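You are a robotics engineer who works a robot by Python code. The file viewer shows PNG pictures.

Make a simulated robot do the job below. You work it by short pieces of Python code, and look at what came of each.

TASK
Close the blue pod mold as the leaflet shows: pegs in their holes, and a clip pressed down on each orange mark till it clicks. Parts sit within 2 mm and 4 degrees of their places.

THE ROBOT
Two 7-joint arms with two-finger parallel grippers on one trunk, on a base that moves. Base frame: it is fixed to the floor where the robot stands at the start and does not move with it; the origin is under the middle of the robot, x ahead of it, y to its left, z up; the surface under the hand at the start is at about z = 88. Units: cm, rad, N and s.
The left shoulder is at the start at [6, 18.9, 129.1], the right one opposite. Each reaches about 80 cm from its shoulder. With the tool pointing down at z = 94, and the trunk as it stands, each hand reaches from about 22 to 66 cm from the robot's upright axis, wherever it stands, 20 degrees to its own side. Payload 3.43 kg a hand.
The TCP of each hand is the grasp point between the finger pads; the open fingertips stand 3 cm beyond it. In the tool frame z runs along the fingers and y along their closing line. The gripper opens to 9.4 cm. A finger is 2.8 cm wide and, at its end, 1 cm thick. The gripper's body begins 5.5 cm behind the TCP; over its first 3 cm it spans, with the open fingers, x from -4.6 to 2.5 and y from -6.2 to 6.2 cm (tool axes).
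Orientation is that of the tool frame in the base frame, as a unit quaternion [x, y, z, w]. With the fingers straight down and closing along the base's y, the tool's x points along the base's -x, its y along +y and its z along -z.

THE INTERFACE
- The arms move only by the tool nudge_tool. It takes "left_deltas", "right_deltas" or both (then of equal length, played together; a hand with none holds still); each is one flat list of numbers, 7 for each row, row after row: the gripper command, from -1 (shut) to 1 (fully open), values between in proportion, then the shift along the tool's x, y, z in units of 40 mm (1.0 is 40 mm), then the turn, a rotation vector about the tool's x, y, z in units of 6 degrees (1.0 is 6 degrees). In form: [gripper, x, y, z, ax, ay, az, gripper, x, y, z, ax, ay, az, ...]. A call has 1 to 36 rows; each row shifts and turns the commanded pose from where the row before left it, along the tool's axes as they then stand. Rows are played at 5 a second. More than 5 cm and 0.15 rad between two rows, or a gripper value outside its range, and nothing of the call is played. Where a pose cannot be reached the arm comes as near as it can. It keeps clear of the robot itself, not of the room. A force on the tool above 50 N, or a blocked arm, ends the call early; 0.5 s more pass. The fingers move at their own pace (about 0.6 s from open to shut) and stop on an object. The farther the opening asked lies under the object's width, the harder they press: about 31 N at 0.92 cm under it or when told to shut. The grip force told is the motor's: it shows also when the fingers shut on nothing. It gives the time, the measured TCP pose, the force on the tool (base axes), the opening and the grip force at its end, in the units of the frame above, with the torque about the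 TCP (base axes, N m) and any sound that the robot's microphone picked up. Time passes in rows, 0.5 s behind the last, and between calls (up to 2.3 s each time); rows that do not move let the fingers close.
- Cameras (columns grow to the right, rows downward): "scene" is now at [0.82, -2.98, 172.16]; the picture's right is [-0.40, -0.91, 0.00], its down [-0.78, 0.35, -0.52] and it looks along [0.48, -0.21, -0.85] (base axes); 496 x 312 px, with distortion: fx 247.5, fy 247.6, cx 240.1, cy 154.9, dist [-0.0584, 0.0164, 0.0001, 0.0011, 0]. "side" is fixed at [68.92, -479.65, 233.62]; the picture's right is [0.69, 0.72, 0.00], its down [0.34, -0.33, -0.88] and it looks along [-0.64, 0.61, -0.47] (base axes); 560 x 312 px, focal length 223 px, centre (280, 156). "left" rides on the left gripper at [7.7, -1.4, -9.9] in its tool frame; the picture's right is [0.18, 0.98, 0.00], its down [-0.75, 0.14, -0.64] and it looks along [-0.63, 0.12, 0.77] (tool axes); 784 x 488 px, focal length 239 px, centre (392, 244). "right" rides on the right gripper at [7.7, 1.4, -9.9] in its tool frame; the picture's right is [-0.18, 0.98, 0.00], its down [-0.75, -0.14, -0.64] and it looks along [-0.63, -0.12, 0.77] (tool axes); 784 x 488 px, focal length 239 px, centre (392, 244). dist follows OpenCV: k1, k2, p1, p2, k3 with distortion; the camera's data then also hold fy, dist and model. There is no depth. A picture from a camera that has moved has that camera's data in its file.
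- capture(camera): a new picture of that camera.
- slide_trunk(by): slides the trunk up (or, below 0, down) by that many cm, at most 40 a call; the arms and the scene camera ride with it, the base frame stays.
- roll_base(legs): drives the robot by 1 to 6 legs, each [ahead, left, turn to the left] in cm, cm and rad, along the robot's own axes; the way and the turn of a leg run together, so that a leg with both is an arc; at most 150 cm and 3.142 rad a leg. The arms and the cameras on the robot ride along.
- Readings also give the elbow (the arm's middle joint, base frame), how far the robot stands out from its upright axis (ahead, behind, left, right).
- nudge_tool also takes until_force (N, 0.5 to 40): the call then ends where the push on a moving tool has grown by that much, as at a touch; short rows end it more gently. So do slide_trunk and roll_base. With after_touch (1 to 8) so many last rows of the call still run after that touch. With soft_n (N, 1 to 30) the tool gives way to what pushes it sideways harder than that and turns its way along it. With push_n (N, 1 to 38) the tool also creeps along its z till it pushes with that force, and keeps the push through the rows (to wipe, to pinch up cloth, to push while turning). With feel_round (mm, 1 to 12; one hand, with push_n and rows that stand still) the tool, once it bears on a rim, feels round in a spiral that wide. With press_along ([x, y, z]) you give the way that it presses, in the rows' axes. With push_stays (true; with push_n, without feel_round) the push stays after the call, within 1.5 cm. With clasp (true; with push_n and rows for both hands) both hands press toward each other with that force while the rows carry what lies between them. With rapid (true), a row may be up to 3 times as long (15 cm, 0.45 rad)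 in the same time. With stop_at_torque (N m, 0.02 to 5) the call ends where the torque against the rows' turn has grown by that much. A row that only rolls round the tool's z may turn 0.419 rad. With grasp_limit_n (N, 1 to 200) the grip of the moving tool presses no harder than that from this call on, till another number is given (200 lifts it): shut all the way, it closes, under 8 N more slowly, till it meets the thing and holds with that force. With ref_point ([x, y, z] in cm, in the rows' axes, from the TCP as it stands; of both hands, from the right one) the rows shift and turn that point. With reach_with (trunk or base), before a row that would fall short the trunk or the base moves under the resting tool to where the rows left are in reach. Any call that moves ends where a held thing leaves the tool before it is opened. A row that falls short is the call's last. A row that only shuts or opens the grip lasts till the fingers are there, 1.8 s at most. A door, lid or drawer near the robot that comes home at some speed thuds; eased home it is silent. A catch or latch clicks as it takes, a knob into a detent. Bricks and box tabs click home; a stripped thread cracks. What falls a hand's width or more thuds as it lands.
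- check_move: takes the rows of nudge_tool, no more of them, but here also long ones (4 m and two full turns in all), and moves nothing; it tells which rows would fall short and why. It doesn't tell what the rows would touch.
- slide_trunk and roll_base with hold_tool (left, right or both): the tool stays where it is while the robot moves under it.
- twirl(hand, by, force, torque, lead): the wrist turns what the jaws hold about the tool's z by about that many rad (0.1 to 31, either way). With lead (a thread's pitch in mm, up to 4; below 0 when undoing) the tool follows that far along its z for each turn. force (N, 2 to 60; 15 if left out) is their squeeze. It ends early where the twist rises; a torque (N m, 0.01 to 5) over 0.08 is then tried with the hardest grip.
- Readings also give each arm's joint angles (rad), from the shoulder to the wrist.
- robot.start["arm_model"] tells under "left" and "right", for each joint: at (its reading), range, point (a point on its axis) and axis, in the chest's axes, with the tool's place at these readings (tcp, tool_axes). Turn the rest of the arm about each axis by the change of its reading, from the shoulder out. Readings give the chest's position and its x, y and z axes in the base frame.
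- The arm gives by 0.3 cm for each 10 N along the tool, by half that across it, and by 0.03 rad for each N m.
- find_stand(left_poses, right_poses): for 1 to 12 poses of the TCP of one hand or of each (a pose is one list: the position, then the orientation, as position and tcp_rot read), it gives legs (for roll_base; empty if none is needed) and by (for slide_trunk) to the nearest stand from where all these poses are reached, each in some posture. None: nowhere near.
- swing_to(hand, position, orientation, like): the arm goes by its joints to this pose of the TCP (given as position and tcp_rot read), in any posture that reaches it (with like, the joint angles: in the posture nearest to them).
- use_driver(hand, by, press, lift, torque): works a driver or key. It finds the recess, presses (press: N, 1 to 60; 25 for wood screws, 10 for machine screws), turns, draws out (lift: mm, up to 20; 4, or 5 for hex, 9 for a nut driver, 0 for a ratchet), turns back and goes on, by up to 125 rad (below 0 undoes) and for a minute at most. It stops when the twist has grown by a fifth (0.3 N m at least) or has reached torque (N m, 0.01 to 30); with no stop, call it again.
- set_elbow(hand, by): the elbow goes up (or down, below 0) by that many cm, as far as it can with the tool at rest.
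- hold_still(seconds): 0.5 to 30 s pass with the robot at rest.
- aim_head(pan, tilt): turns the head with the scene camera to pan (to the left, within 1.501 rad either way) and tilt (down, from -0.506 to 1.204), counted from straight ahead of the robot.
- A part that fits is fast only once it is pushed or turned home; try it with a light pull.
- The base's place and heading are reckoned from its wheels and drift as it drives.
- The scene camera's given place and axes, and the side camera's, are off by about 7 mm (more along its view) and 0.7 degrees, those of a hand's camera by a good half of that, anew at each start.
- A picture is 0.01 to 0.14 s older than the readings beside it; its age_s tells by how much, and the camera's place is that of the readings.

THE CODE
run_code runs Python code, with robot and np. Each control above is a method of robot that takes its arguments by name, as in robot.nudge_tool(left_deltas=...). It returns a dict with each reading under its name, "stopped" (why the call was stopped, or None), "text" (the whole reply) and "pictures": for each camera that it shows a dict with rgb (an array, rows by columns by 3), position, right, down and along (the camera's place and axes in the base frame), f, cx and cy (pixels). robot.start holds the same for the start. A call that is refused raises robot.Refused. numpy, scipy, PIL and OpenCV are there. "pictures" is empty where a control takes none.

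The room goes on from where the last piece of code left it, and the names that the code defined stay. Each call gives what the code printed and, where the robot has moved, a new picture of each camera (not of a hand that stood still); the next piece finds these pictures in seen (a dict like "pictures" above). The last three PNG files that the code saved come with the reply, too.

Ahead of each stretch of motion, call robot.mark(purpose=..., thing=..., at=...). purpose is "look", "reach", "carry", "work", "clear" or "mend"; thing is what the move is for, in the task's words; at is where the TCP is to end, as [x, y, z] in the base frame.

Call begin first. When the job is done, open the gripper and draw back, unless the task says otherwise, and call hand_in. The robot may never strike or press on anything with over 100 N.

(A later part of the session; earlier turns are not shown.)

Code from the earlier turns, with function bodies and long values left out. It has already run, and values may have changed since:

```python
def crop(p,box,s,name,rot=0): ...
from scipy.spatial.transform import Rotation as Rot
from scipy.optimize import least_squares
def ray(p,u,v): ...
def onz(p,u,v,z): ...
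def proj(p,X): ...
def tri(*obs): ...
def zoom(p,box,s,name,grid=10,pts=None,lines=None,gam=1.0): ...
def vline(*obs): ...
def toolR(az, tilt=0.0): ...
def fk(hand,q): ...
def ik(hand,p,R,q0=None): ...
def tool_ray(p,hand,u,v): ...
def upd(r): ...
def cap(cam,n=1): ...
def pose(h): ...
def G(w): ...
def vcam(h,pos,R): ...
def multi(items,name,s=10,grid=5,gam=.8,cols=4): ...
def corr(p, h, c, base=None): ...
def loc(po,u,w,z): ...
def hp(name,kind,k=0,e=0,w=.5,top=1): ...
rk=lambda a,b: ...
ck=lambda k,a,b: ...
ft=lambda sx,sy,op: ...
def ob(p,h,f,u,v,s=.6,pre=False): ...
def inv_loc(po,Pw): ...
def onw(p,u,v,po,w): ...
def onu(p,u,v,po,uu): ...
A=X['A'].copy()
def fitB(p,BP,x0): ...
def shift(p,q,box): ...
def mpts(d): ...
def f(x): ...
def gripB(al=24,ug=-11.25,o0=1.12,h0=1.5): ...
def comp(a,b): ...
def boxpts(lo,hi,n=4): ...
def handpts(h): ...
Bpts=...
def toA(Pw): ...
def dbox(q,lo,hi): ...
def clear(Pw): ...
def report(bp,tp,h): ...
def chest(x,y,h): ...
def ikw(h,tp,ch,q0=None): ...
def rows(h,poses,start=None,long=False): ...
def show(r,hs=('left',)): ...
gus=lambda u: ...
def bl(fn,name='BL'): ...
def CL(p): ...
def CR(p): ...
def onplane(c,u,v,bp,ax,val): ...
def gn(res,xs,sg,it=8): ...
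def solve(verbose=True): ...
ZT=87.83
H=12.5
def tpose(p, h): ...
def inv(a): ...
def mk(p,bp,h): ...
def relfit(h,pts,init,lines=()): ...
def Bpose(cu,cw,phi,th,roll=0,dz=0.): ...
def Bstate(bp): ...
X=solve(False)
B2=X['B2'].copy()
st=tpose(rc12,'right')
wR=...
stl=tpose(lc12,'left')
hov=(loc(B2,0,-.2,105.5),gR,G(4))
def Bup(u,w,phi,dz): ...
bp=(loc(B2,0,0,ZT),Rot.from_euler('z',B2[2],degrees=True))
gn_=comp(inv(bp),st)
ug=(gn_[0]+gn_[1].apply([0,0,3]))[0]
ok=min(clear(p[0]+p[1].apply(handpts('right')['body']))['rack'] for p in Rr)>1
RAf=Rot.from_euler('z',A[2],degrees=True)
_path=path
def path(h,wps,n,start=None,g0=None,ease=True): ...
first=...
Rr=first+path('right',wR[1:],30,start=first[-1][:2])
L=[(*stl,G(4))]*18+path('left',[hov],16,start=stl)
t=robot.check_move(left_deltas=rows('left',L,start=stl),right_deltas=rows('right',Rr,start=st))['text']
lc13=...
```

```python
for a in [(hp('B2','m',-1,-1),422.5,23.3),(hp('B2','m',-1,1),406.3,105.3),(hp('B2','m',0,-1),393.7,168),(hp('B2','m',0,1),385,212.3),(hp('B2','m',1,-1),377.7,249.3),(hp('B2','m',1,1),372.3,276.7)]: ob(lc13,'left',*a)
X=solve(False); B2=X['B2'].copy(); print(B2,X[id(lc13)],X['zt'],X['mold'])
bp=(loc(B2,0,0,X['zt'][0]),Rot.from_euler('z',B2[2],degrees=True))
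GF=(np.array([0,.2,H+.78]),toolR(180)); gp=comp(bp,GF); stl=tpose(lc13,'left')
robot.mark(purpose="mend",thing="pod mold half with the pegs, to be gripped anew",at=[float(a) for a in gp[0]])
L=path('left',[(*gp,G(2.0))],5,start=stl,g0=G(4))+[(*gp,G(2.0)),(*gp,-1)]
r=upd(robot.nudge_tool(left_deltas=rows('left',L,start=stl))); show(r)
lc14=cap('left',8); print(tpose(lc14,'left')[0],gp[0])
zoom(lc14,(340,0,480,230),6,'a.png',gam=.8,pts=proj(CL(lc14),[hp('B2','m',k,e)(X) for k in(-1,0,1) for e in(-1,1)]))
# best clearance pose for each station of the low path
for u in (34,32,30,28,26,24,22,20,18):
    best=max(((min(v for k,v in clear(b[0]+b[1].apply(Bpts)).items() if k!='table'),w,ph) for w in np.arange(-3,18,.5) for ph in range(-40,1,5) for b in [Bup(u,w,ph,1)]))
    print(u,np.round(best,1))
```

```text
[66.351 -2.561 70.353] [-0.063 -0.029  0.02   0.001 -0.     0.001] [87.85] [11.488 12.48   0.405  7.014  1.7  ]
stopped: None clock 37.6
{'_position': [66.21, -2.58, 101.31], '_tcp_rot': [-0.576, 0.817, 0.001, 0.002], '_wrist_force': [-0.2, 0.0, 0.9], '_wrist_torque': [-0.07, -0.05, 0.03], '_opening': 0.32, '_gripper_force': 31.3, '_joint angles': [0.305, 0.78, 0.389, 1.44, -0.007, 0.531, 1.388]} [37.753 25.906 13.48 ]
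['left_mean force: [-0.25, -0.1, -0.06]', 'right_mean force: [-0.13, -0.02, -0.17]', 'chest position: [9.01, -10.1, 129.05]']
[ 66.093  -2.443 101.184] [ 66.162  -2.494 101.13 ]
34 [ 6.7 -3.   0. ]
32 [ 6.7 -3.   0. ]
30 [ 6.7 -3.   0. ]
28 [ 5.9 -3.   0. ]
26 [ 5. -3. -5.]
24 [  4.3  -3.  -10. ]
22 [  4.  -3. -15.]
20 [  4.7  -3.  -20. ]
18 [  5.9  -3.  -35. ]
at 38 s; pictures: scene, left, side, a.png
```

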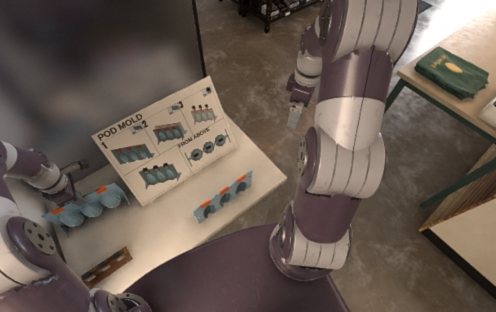

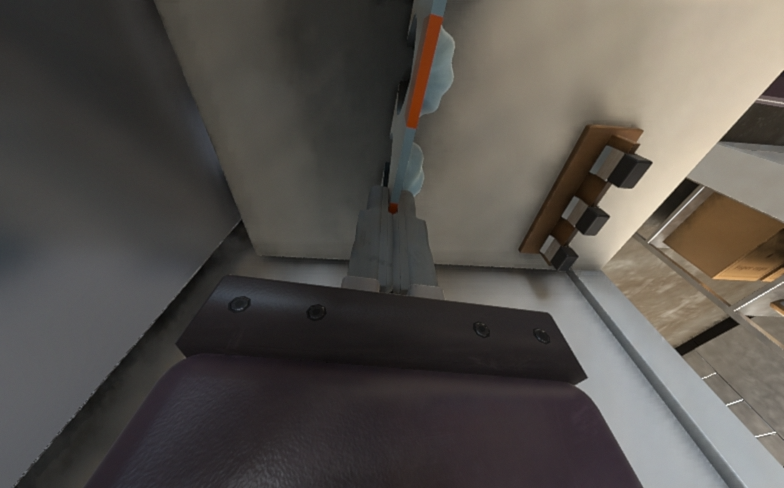

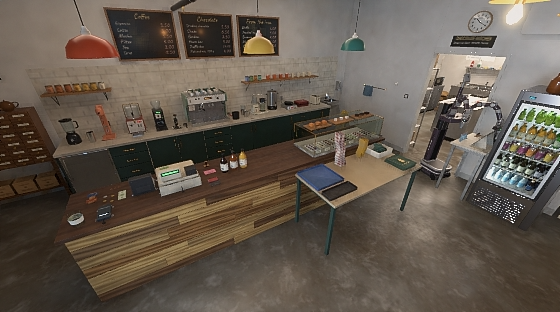

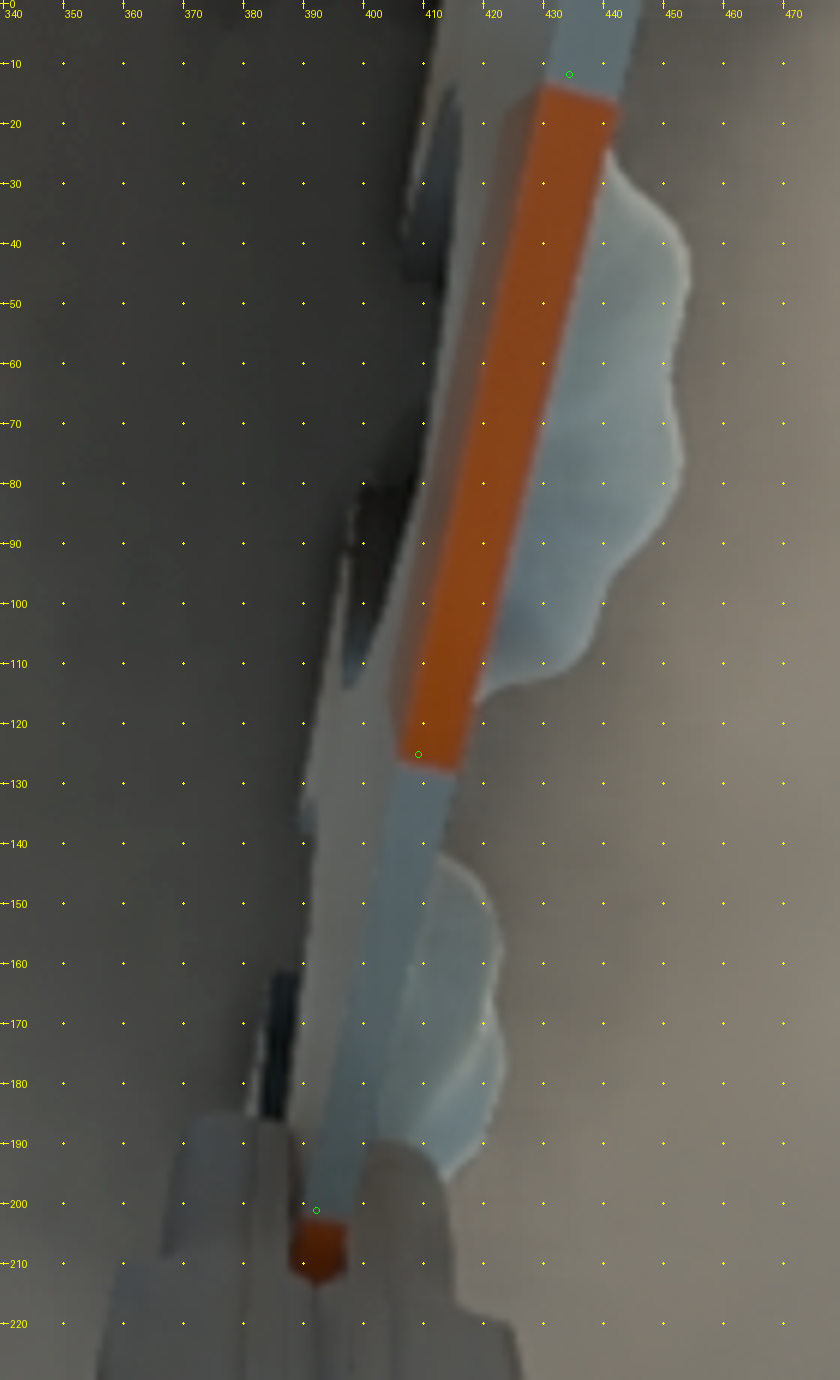

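```python
from scipy.optimize import minimize
stl=tpose(lc14,'left')
def mkpath(v,n=34):
    wB=[(37.8,25.3,-8,.8)]+[(*v[3*i:3*i+3],1.2) for i in range(5)]+[(0,-2.4,0,.8)]
    return path('left',[(*comp(Bup(*w),GF),-1) for w in wB],n,start=stl)
v0=np.array([36.5,18,-14,29.5,12,-30,23,3.5,-38,19,-1,-24,12.5,-2.8,-5.])
def cl_(p):
    b=comp(p[:2],inv(GF)); return min(v for k,v in clear(b[0]+b[1].apply(Bpts)).items() if k!='table')
def res(v): return np.r_[[max(0,2.3-cl_(p)) for p in mkpath(v,50)],(v-v0)*np.tile([.25,.25,.05],5)]
v=least_squares(res,v0,diff_step=1e-3,max_nfev=20).x; print(v.reshape(5,3))
LL=mkpath(v)
for p in LL: print(toA(p[0][None])[0],report(comp(p[:2],inv(GF)),p[:2],'left'))
print(robot.check_move(left_deltas=rows('left',LL,start=stl))['text'])
```

```text
[[ 37.982  17.728  -9.008]
 [ 29.519  12.119 -27.341]
 [ 21.7     5.248 -41.392]
 [ 19.07   -1.015 -22.447]
 [ 12.016  -4.944  -0.229]]
[37.83  25.226 14.029]  B:leaf 2.2 wall 2.7 | body: | cam:leaf 3.0 | wrist:
[37.834 24.406 14.177]  B:leaf 2.2 wall 2.7 | body: | cam:leaf 3.5 | wrist:
[37.86  23.257 14.286]  B:leaf 2.2 wall 2.7 | body: | cam: | wrist:
[37.903 21.81  14.376]  B:leaf 2.2 wall 2.6 | body: | cam: | wrist:
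[37.956 20.169 14.439]  B:leaf 2.3 wall 2.5 | body: | cam: | wrist:
[38.001 18.526 14.473]  B:leaf 2.4 wall 2.5 | body: | cam: | wrist:
[37.966 17.156 14.48 ]  B:leaf 3.0 wall 2.5 | body: | cam: | wrist:
[37.175 16.003 14.48 ]  B:leaf 3.6 wall 3.2 | body: | cam: | wrist:
[35.552 14.954 14.48 ]  B:rack 3.7 | body: | cam: | wrist:
[33.393 13.94  14.48 ]  B:rack 2.9 | body: | cam: | wrist:
[31.107 12.865 14.48 ]  B:rack 3.0 | body: | cam: | wrist:
[29.174 11.611 14.48 ]  B:rack 3.5 | body: | cam: | wrist:
[27.284 10.199 14.48 ]  B:rack 2.9 | body: | cam: | wrist:
[25.338  8.691 14.48 ]  B:rack 2.9 | body: | cam: | wrist:
[23.545  7.124 14.48 ]  B:rack 2.7 A 3.1 | body: | cam: | wrist:
[22.129  5.538 14.48 ]  B:rack 2.0 A 2.1 | body: | cam: | wrist:
[21.228  3.907 14.48 ]  B:rack 2.2 A 2.1 | body: | cam: | wrist:
[20.608  2.162 14.48 ]  B:rack 2.4 A 2.8 | body: | cam: | wrist:
[20.054  0.49  14.48 ]  B:rack 2.8 A 3.5 | body: | cam: | wrist:
[19.362 -0.914 14.48 ]  B:A 3.8 | body: | cam: | wrist:
[18.366 -2.042 14.48 ]  B:A 3.9 | body: | cam: | wrist:
[17.085 -3.146 14.48 ]  B: | body: | cam: | wrist:
[15.618 -4.103 14.48 ]  B: | body: | cam: | wrist:
[14.056 -4.794 14.48 ]  B: | body: | cam: | wrist:
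[12.482 -5.125 14.48 ]  B:A 3.9 | body: | cam: | wrist:
[10.93  -5.126 14.473]  B:A 3.9 | body: | cam: | wrist:
[ 9.346 -5.032 14.444]  B:A 3.8 | body: | cam: | wrist:
[ 7.757 -4.85  14.398]  B:A 3.6 | body: | cam: | wrist:
[ 6.199 -4.584 14.343]  B:A 3.3 | body: | cam: | wrist:
[ 4.706 -4.243 14.283]  B:A 3.0 | body: | cam: | wrist:
[ 3.31  -3.847 14.224]  B:A 2.6 | body: | cam: | wrist:
[ 2.042 -3.421 14.169]  B:A 2.2 | body: | cam: | wrist:
[ 0.93  -2.995 14.121]  B:A 1.7 | body: | cam: | wrist:
[ 0.   -2.6  14.08]  B:A 1.4 | body: | cam: | wrist:
every row is in reach
at 38 s; pictures: scene, side
```

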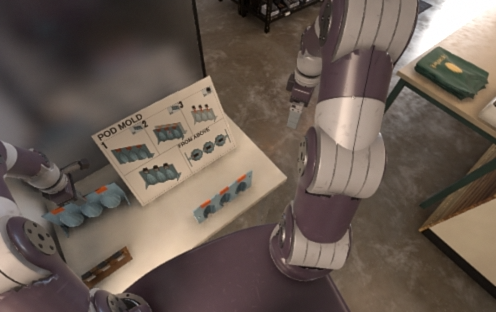

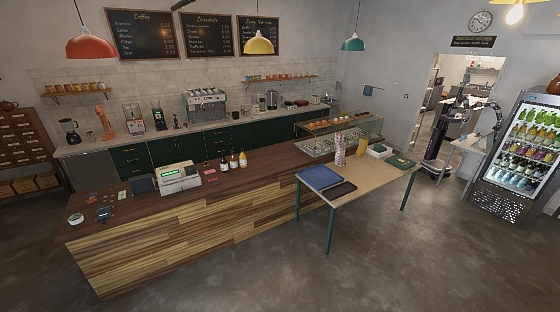

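```python
v=np.array([37,18,-12,29.5,12.1,-27.5,22,5,-41.5,18.2,-.3,-24,11.5,-2.8,-3.5])
LL=mkpath(v); c=[round(float(cl_(p)),1) for p in mkpath(v,70)]; print(c)
t=robot.check_move(left_deltas=rows('left',LL,start=stl))['text']; print(t)
if 'every row' in t and min(c)>1.25:
    robot.mark(purpose="carry",thing="pod mold half with the pegs",at=[float(a) for a in comp(Bup(0,-1.4,0,0),GF)[0]])
    r=upd(robot.nudge_tool(left_deltas=rows('left',LL,start=stl))); show(r)
    lc15=cap('left',8); rc15=cap('right',8); print(toA(tpose(lc15,'left')[0][None]))
    zoom(lc15,(300,0,480,300),4.5,'a.png',gam=.8,pts=proj(CL(lc15),[hp('A','m',k,e)(X) for k in(-1,0,1) for e in(-1,1)]))
    zoom(rc15,(460,100,700,240),6,'b.png',gam=.9)
```

```text
[2.2, 2.2, 2.1, 2.1, 2.1, 2.1, 2.0, 2.0, 1.9, 1.9, 1.8, 1.7, 1.9, 2.3, 2.7, 3.3, 3.9, 4.2, 3.7, 3.3, 3.0, 3.0, 3.1, 3.2, 3.5, 3.1, 2.8, 2.6, 2.6, 2.9, 2.7, 2.2, 1.7, 1.6, 1.8, 2.2, 2.5, 2.8, 3.1, 3.2, 3.1, 3.0, 2.9, 2.9, 2.8, 2.7, 2.7, 2.7, 2.8, 2.6, 2.5, 2.4, 2.3, 2.2, 2.2, 2.1, 2.0, 2.0, 1.9, 1.8, 1.8, 1.7, 1.7, 1.6, 1.6, 1.5, 1.5, 1.4, 1.4, 1.4]
every row is in reach
stopped: None clock 45.5
{'_position': [30.75, -33.83, 102.07], '_tcp_rot': [-0.632, 0.775, -0.001, -0.003], '_wrist_force': [-0.3, 0.4, -0.8], '_wrist_torque': [-0.04, 0.01, -0.02], '_opening': 0.32, '_gripper_force': 31.2, '_joint angles': [-0.899, 0.768, 0.192, 1.831, 0.012, 0.344, 2.714]} [-0.065 -2.445 14.24 ]
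['chest position: [8.91, -10.32, 129.11]']
[[-0.266 -2.442 14.22 ]]
at 46 s; pictures: scene, left, side, a.png, b.png
```

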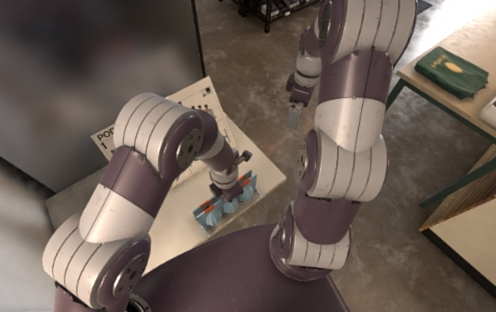

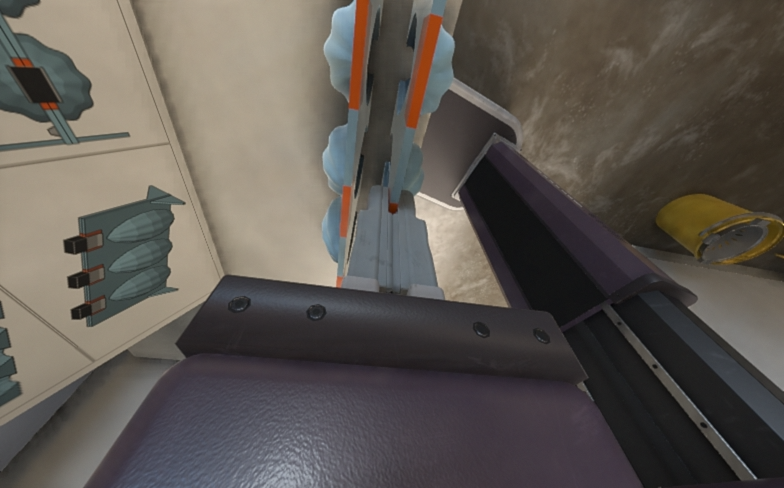

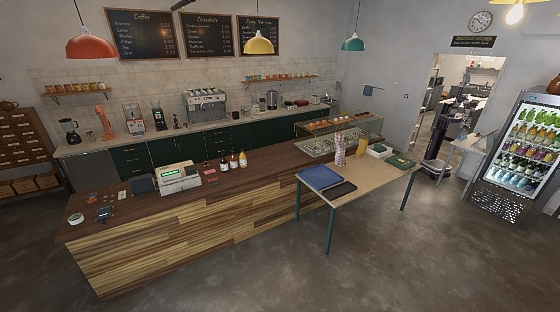

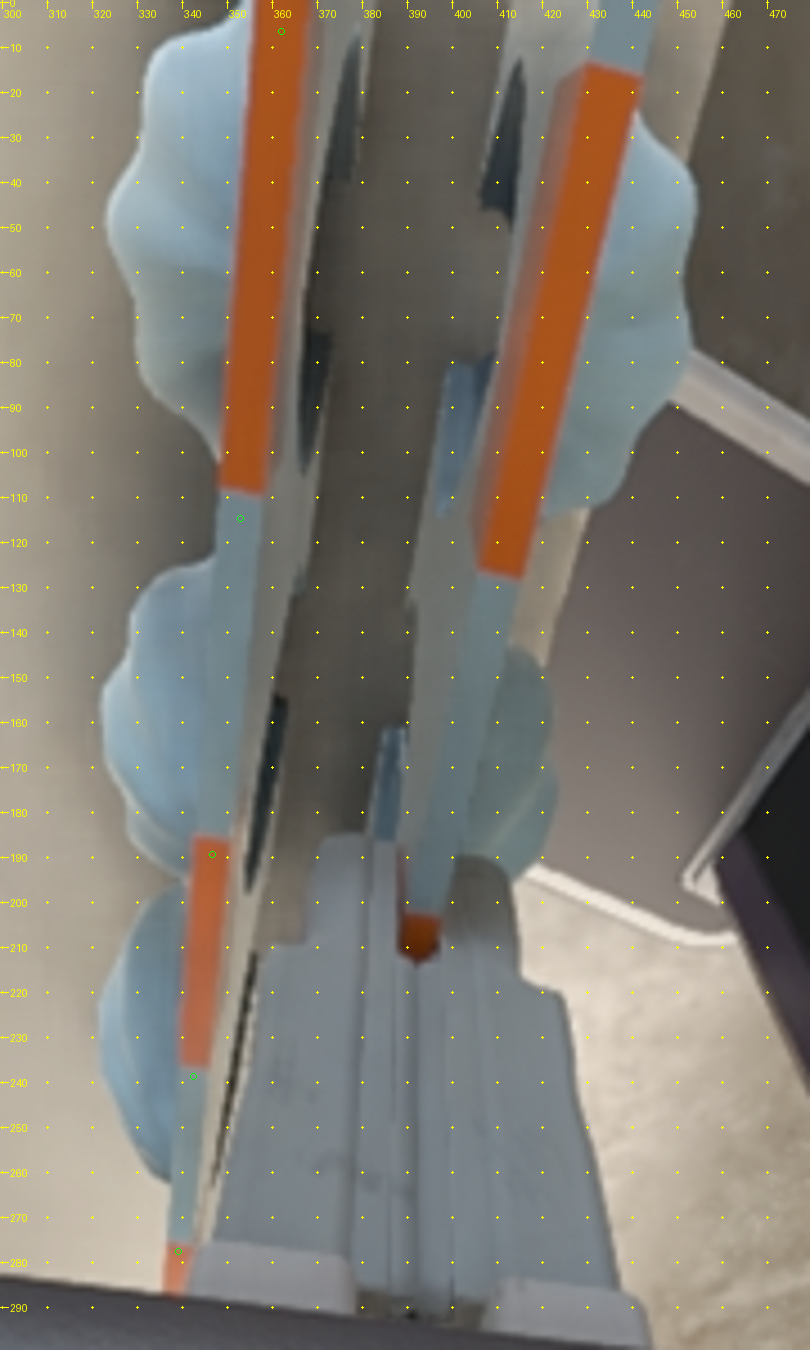

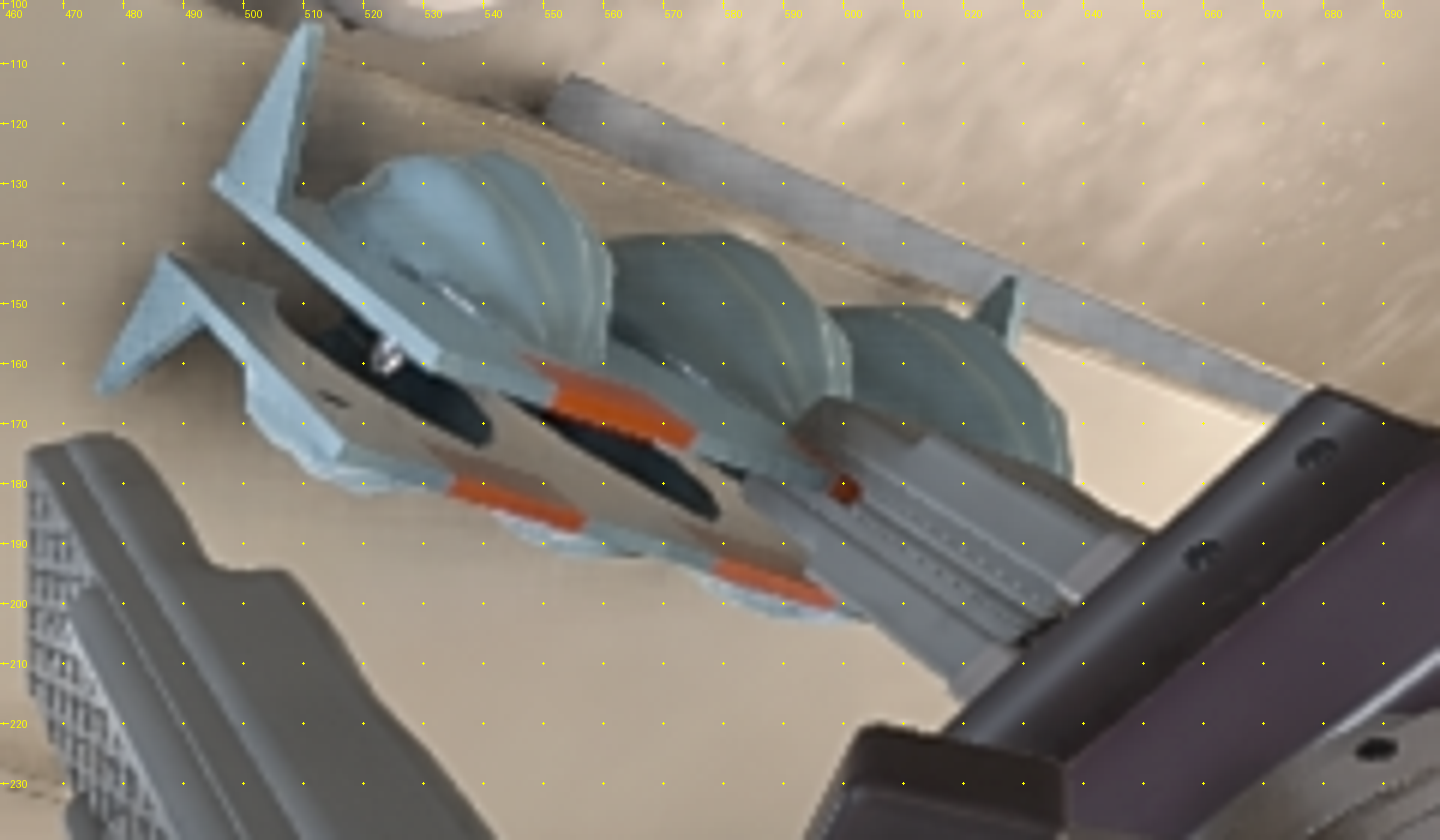

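```python
ZT=87.85
c=CL(lc15); stl=tpose(lc15,'left'); zB=stl[0][2]-(101.184-ZT-H)
Apx=[(353,108.7),(346.5,185.6),(342.3,236.3),(339.3,275.7)]; Bpx=[(436.2,15),(410.6,127.1),(393.4,202.5)]
print('A',toA(np.array([onz(c,*q,ZT+H) for q in Apx])))
print('B',toA(np.array([onz(c,*q,zB) for q in Bpx])))
print('B at grasp',[inv_loc(B2,onz(CL(lc14),*q,ZT+H)) for q in Bpx])
print('tool rot vs target',np.degrees(RAf.inv().apply((stl[1]*toolR(180+A[2]).inv()).as_rotvec())))
s14=tpose(lc14,'left'); print('at grasp',np.degrees(Rot.from_euler('z',-B2[2],degrees=True).apply((s14[1]*toolR(180+B2[2]).inv()).as_rotvec())))
print('table edge',toA(np.array([onz(c,*q,ZT) for q in [(461,2),(430,112),(420,148)]])))
print('slip',shift(lc14,lc15,(425,8,445,30)),shift(lc14,lc15,(402,112,418,138)))
```

```text
A [[-5.586  0.05  12.5  ]
 [-1.966  0.065 12.5  ]
 [ 1.459  0.074 12.5  ]
 [ 5.063  0.064 12.5  ]]
B [[-8.961 -2.433 13.366]
 [-5.548 -2.43  13.366]
 [-1.935 -2.429 13.366]]
B at grasp [array([ -8.655,  -0.28 , 100.35 ]), array([ -5.259,  -0.275, 100.35 ]), array([ -1.644,  -0.27 , 100.35 ])]
tool rot vs target [0.126 0.176 0.244]
at grasp [-0.011 -0.329  0.127]
table edge [[-11.188  -5.617   0.   ]
 [ -4.063  -5.495   0.   ]
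 [ -0.841  -5.454   0.   ]]
slip (array([0.035, 0.103], dtype=float32), 0.768) (array([-0.758, -0.379], dtype=float32), 0.786)
at 46 s; pictures: none, as the robot has not moved
```

```python
def dA(du,dw,dz): return loc([0,0,A[2]],du,dw,dz)
Rt=Rot.from_rotvec(RAf.apply(np.radians([0,-.27,.22])))*toolR(180+A[2])
tg=stl[0]+dA(-.02,.72,-.9)
L=[(stl[0]+dA(-.02*a,.72*a,-.9*b),Rt,-1) for a,b in[(.4,.25),(.8,.5),(1,.72),(1,.88),(1,1)]]
r=upd(robot.nudge_tool(left_deltas=rows('left',L,start=stl),until_force=3)); show(r)
lc16=cap('left',8); rc16=cap('right',8); stl=tpose(lc16,'left'); print(toA(stl[0][None]),stl[0],np.degrees(RAf.inv().apply((stl[1]*toolR(180+A[2]).inv()).as_rotvec())))
zoom(lc16,(335,0,455,240),6,'a.png',gam=.8)
zoom(rc16,(465,105,625,215),9,'b.png',gam=.9)
```

```text
stopped: None clock 46.8
{'_position': [31.55, -33.94, 101.19], '_tcp_rot': [-0.631, 0.776, 0.002, 0.003], '_wrist_force': [-0.2, 0.4, -1.7], '_wrist_torque': [-0.02, -0.02, -0.01], '_opening': 0.32, '_gripper_force': 31.1, '_joint angles': [-0.885, 0.799, 0.192, 1.801, -0.007, 0.353, 2.717]} [-0.01  -1.639 13.34 ]
['chest position: [8.91, -10.31, 129.11]']
[[-0.218 -1.763 13.207]] [ 31.387 -34.119 101.057] [-0.083 -0.447  0.192]
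at 47 s; pictures: scene, left, side, a.png, b.png
```

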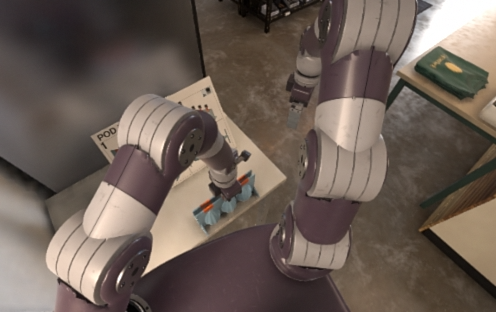

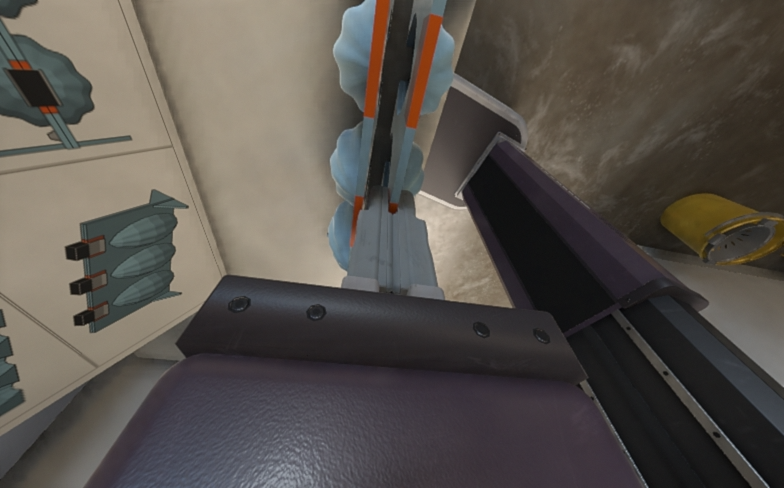

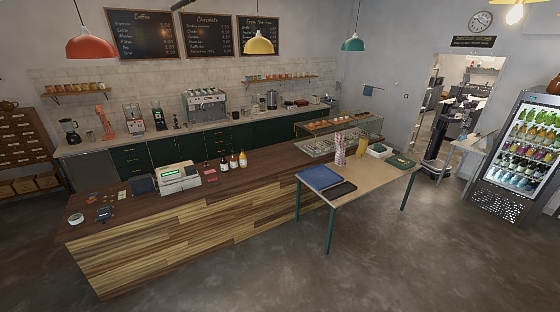

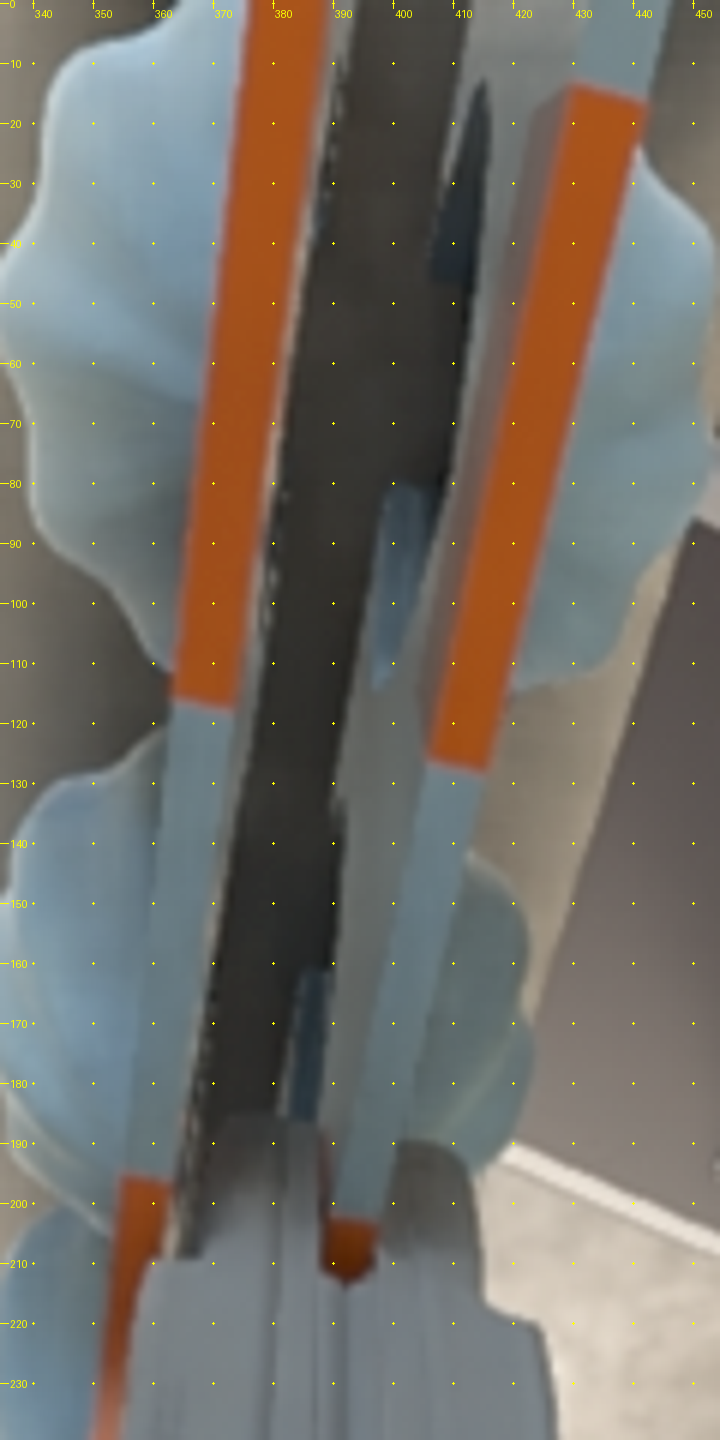

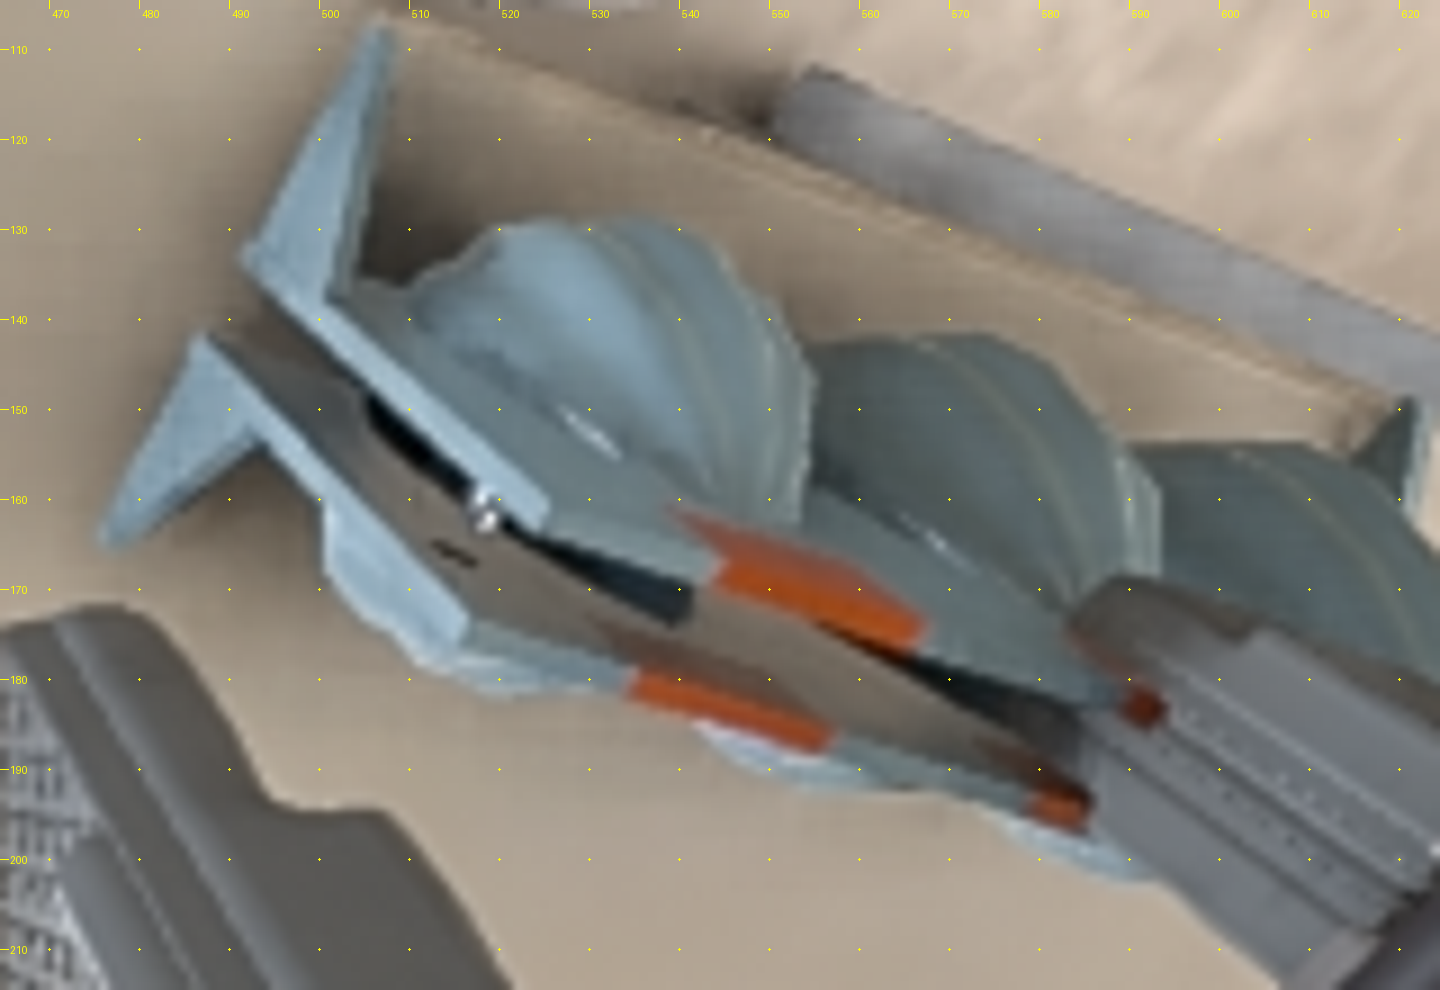

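```python
c=CL(lc16); d=CR(rc16)
Apx=[(368.3,117),(358.5,196)]
print('A',toA(np.array([onz(c,*q,ZT+H) for q in Apx])))
print('B',toA(np.array([onz(c,*q,ZT+H) for q in Bpx])))
for n,a,b in [('A1',Apx[0],(556.7,186.8)),('B1',Bpx[1],(566.7,175.3)),('A2',Apx[1],(579,193.7)),('B2',Bpx[2],(589.3,182.6))]:
    q,e=tri((c,*a),(d,*b)); print(n,toA(q[None]),e)
print('right cam, tops',toA(np.array([onz(d,*q,ZT+H) for q in [(534.5,180),(556.7,186.8),(544,168),(566.7,175.3)]])))
print('right cam, bottoms',toA(np.array([onz(d,*q,ZT) for q in [(487,141.3),(491.2,133.8),(475.3,164.3),(506,107.5)]])))
def width(p,v,u0,u1):
    f=p['rgbf'][v-2:v+3].mean(0); o=(f[:,0]-f[:,2])[u0:u1]; base=np.median(np.r_[o[:2],o[-2:]]); o=(o-base)/(np.sort(o)[-5]-base); return np.clip(o,0,1).sum()
```

```text
A [[-5.572  0.002 12.5  ]
 [-1.991  0.024 12.5  ]]
B [[-8.884 -1.732 12.5  ]
 [-5.533 -1.731 12.5  ]
 [-1.961 -1.731 12.5  ]]
A1 [[-5.655 -0.045 12.897]] [0.03, 0.03]
B1 [[-5.615 -1.717 12.935]] [0.04, 0.04]
A2 [[-2.277 -0.056 13.059]] [0.06, 0.06]
B2 [[-2.211 -1.719 13.024]] [0.07, 0.07]
right cam, tops [[-8.749  0.032 12.5  ]
 [-5.297  0.037 12.5  ]
 [-8.652 -1.665 12.5  ]
 [-5.205 -1.657 12.5  ]]
right cam, bottoms [[-11.456  -0.166   0.   ]
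 [-11.418  -1.403   0.   ]
 [-11.383   3.892   0.   ]
 [-11.283  -5.393   0.   ]]
at 47 s; pictures: none, as the robot has not moved
```

```python
Rv=toolR(180+A[2]); WM=-.865; UM=-.25
sq=loc(A,UM,WM,ZT+7.55)
robot.mark(purpose="reach",thing="both mold halves, to press the pegs into their holes",at=[float(a) for a in sq])
g1=G(.76)
L=[(*stl,g1),(*stl,g1),(*stl,g1),(stl[0]+[0,0,.7],stl[1],g1),(stl[0]+[0,0,1.8],stl[1],g1),(stl[0]+[0,0,2.9],stl[1],g1),(stl[0]+dA(0,.2,3.6),Rv,g1),(loc(A,UM,WM,ZT+17.1),Rv,g1),(loc(A,UM,WM,ZT+16.9),Rv,G(9.2)),(loc(A,UM,WM,ZT+16.4),Rv,G(9.2))]
r=upd(robot.nudge_tool(left_deltas=rows('left',L,start=stl))); show(r)
lc17=cap('left',8); rc17=cap('right',8); stl=tpose(lc17,'left'); print(toA(stl[0][None]))
zoom(lc17,(320,0,480,300),4.8,'a.png',gam=.8)
zoom(rc17,(465,100,675,235),7,'b.png',gam=.9)
```

```text
stopped: None clock 49.8
{'_position': [32.35, -34.18, 104.4], '_tcp_rot': [-0.628, 0.778, 0.001, -0.002], '_wrist_force': [0.6, 0.1, -0.2], '_wrist_torque': [0.0, -0.01, 0.01], '_opening': 9.23, '_gripper_force': 0.1, '_joint angles': [-0.86, 0.726, 0.171, 1.826, 0.009, 0.419, 2.67]} [-0.082 -0.807 16.55 ]
['chest position: [8.93, -10.3, 129.11]']
[[-0.184 -0.769 16.543]]
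at 50 s; pictures: scene, left, side, a.png, b.png
```

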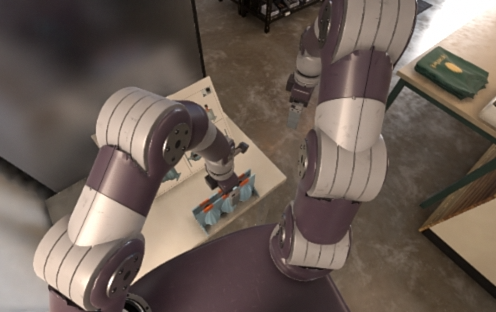

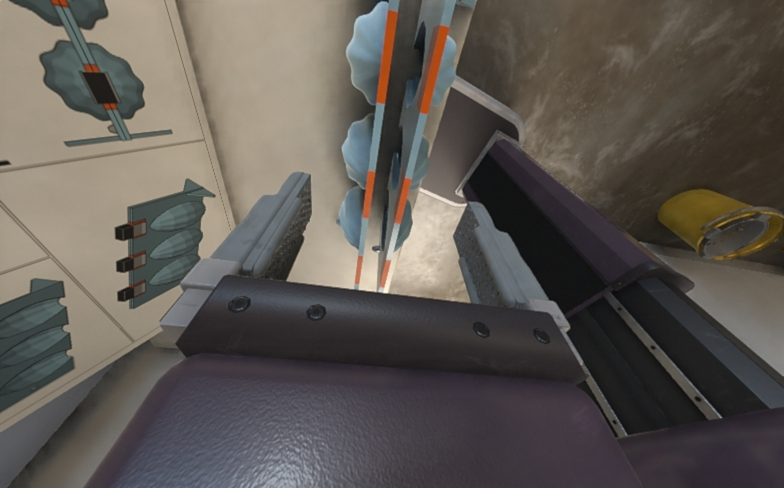

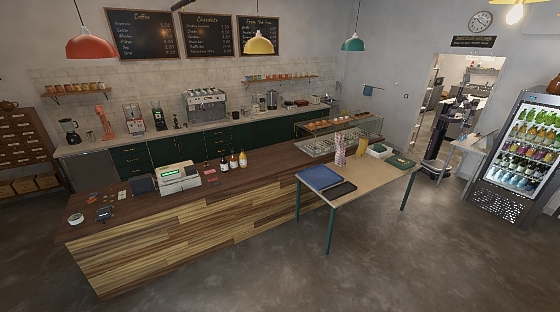

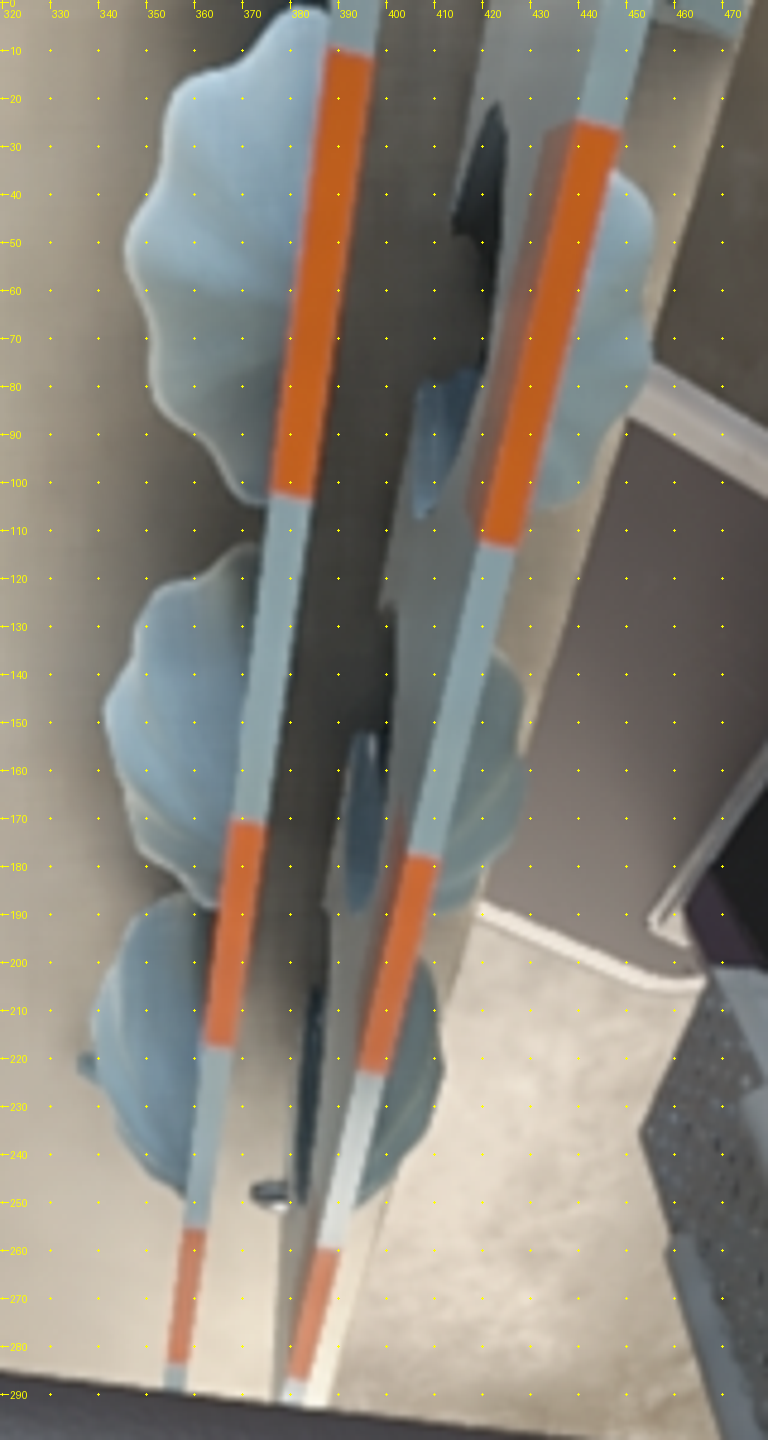

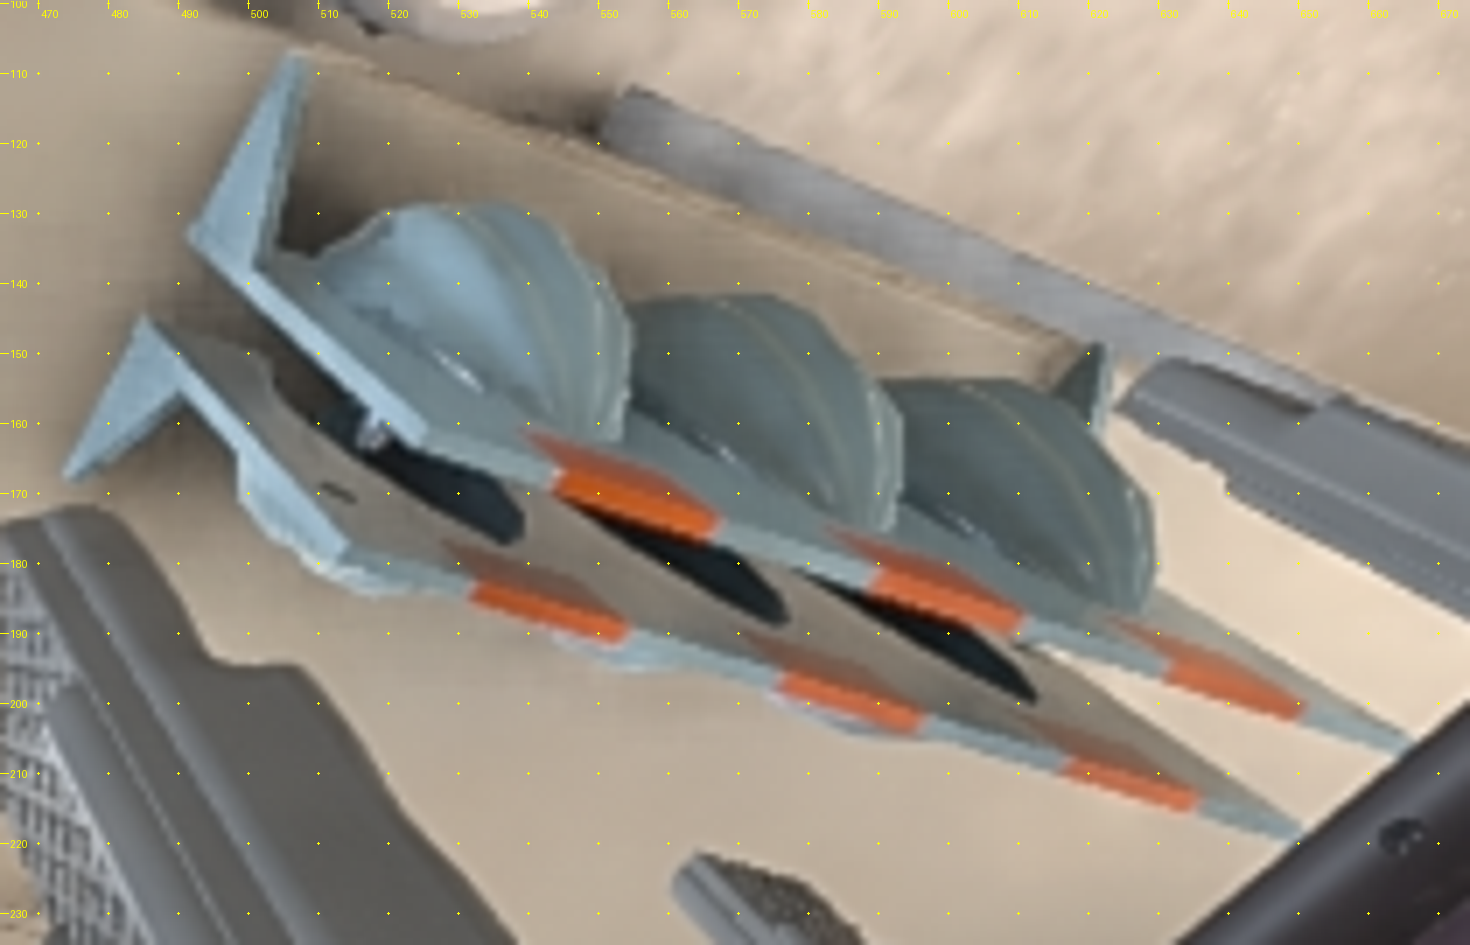

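```python
c=CL(lc17); U6=np.array([-8.7,-5.3,-1.7,1.7,5.3,8.7])
a=toA(np.array([onz(c,*q,ZT+H) for q in [(392.7,10.7),(380.4,102.5),(371.2,170.8),(365.3,217.3),(360.3,255.5),(356.4,283.3)]]))
b=toA(np.array([onz(c,*q,ZT+H) for q in [(444.4,25.7),(423.2,112.6),(407.8,177.8),(397,222.5),(388.2,259.3),(381.7,286.7)]]))
print(a,b,a[:,0]-U6,b[:,0]-U6,sep='\n')
pa=np.polyfit(U6,a[:,1],1); pb=np.polyfit(U6,b[:,1],1); print(pa,pb)
print('pod apex A',toA(onz(c,341,148,ZT+4.5)[None]),toA(onz(c,345.3,51,ZT+4.5)[None]))
```

```text
[[-8.949  0.585 12.5  ]
 [-5.565  0.577 12.5  ]
 [-1.916  0.572 12.5  ]
 [ 1.483  0.543 12.5  ]
 [ 5.146  0.523 12.5  ]
 [ 8.537  0.527 12.5  ]]
[[-8.905 -1.679 12.5  ]
 [-5.52  -1.673 12.5  ]
 [-1.881 -1.697 12.5  ]
 [ 1.515 -1.704 12.5  ]
 [ 5.16  -1.717 12.5  ]
 [ 8.596 -1.735 12.5  ]]
[-0.249 -0.265 -0.216 -0.217 -0.154 -0.163]
[-0.205 -0.22  -0.181 -0.185 -0.14  -0.104]
[-0.004  0.555] [-0.003 -1.701]
pod apex A [[-0.051  3.54   4.5  ]] [[-6.899  3.568  4.5  ]]
at 50 s; pictures: none, as the robot has not moved
```

```python
UM=-.19; WM=-.573; Rv=toolR(180+A[2]+.2); sq=loc(A,UM,WM,ZT+7.6)
robot.mark(purpose="reach",thing="both mold halves, to press the pegs into their holes",at=[float(a) for a in sq])
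L=path('left',[(sq+[0,0,4],Rv,1),(sq,Rv,1)],10,start=stl)
r=upd(robot.nudge_tool(left_deltas=rows('left',L,start=stl))); show(r)
lc18=cap('left',4); rc18=cap('right',6); stl=tpose(lc18,'left'); q=toA(stl[0][None])[0]; print(q)
sh=[shift(rc17,rc18,b)[0] for b in [(470,138,497,170),(488,104,515,140)]]; print(sh)
if np.abs(sh).max()<.6 and abs(q[1]-WM)<.2:
    robot.mark(purpose="work",thing="pod mold halves: pegs into their holes",at=[float(a) for a in sq])
    r=upd(robot.nudge_tool(left_deltas=[x for w in (8.9,8.4,8.05,7.7,7.35,7.0) for x in [G(w),0,0,0,0,0,0]])); show(r)
lc19=cap('left',8); rc19=cap('right',8)
zoom(lc19,(300,0,500,300),4.5,'a.png',gam=.8)
zoom(rc19,(465,100,675,235),7,'b.png',gam=.9)
```

```text
stopped: None clock 52.2
{'_position': [32.56, -34.24, 95.4], '_tcp_rot': [-0.632, 0.775, -0.001, 0.0], '_wrist_force': [0.3, 0.5, -0.8], '_wrist_torque': [0.0, 0.02, -0.02], '_opening': 9.23, '_gripper_force': 0.1, '_joint angles': [-0.859, 0.949, 0.237, 1.686, 0.0, 0.264, 2.686]} [-0.098 -0.589  7.55 ]
['chest position: [8.92, -10.32, 129.11]']
[-0.251 -0.532  7.612]
[array([0.026, 0.107], dtype=float32), array([ 0.017, -0.123], dtype=float32)]
stopped: None clock 54.0
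{'_position': [32.58, -34.24, 95.39], '_tcp_rot': [-0.632, 0.775, -0.002, 0.0], '_wrist_force': [-0.4, 0.0, 0.5], '_wrist_torque': [0.03, 0.01, 0.0], '_opening': 7.04, '_gripper_force': 0.3, '_joint angles': [-0.859, 0.949, 0.237, 1.684, -0.009, 0.265, 2.695]} [-0.094 -0.57   7.54 ]
['left_mean force: [0.13, -0.07, 0.18]', 'right_mean force: [0.02, -0.07, 0.16]', 'chest position: [8.91, -10.32, 129.11]']
at 54 s; pictures: scene, left, side, a.png, b.png
```

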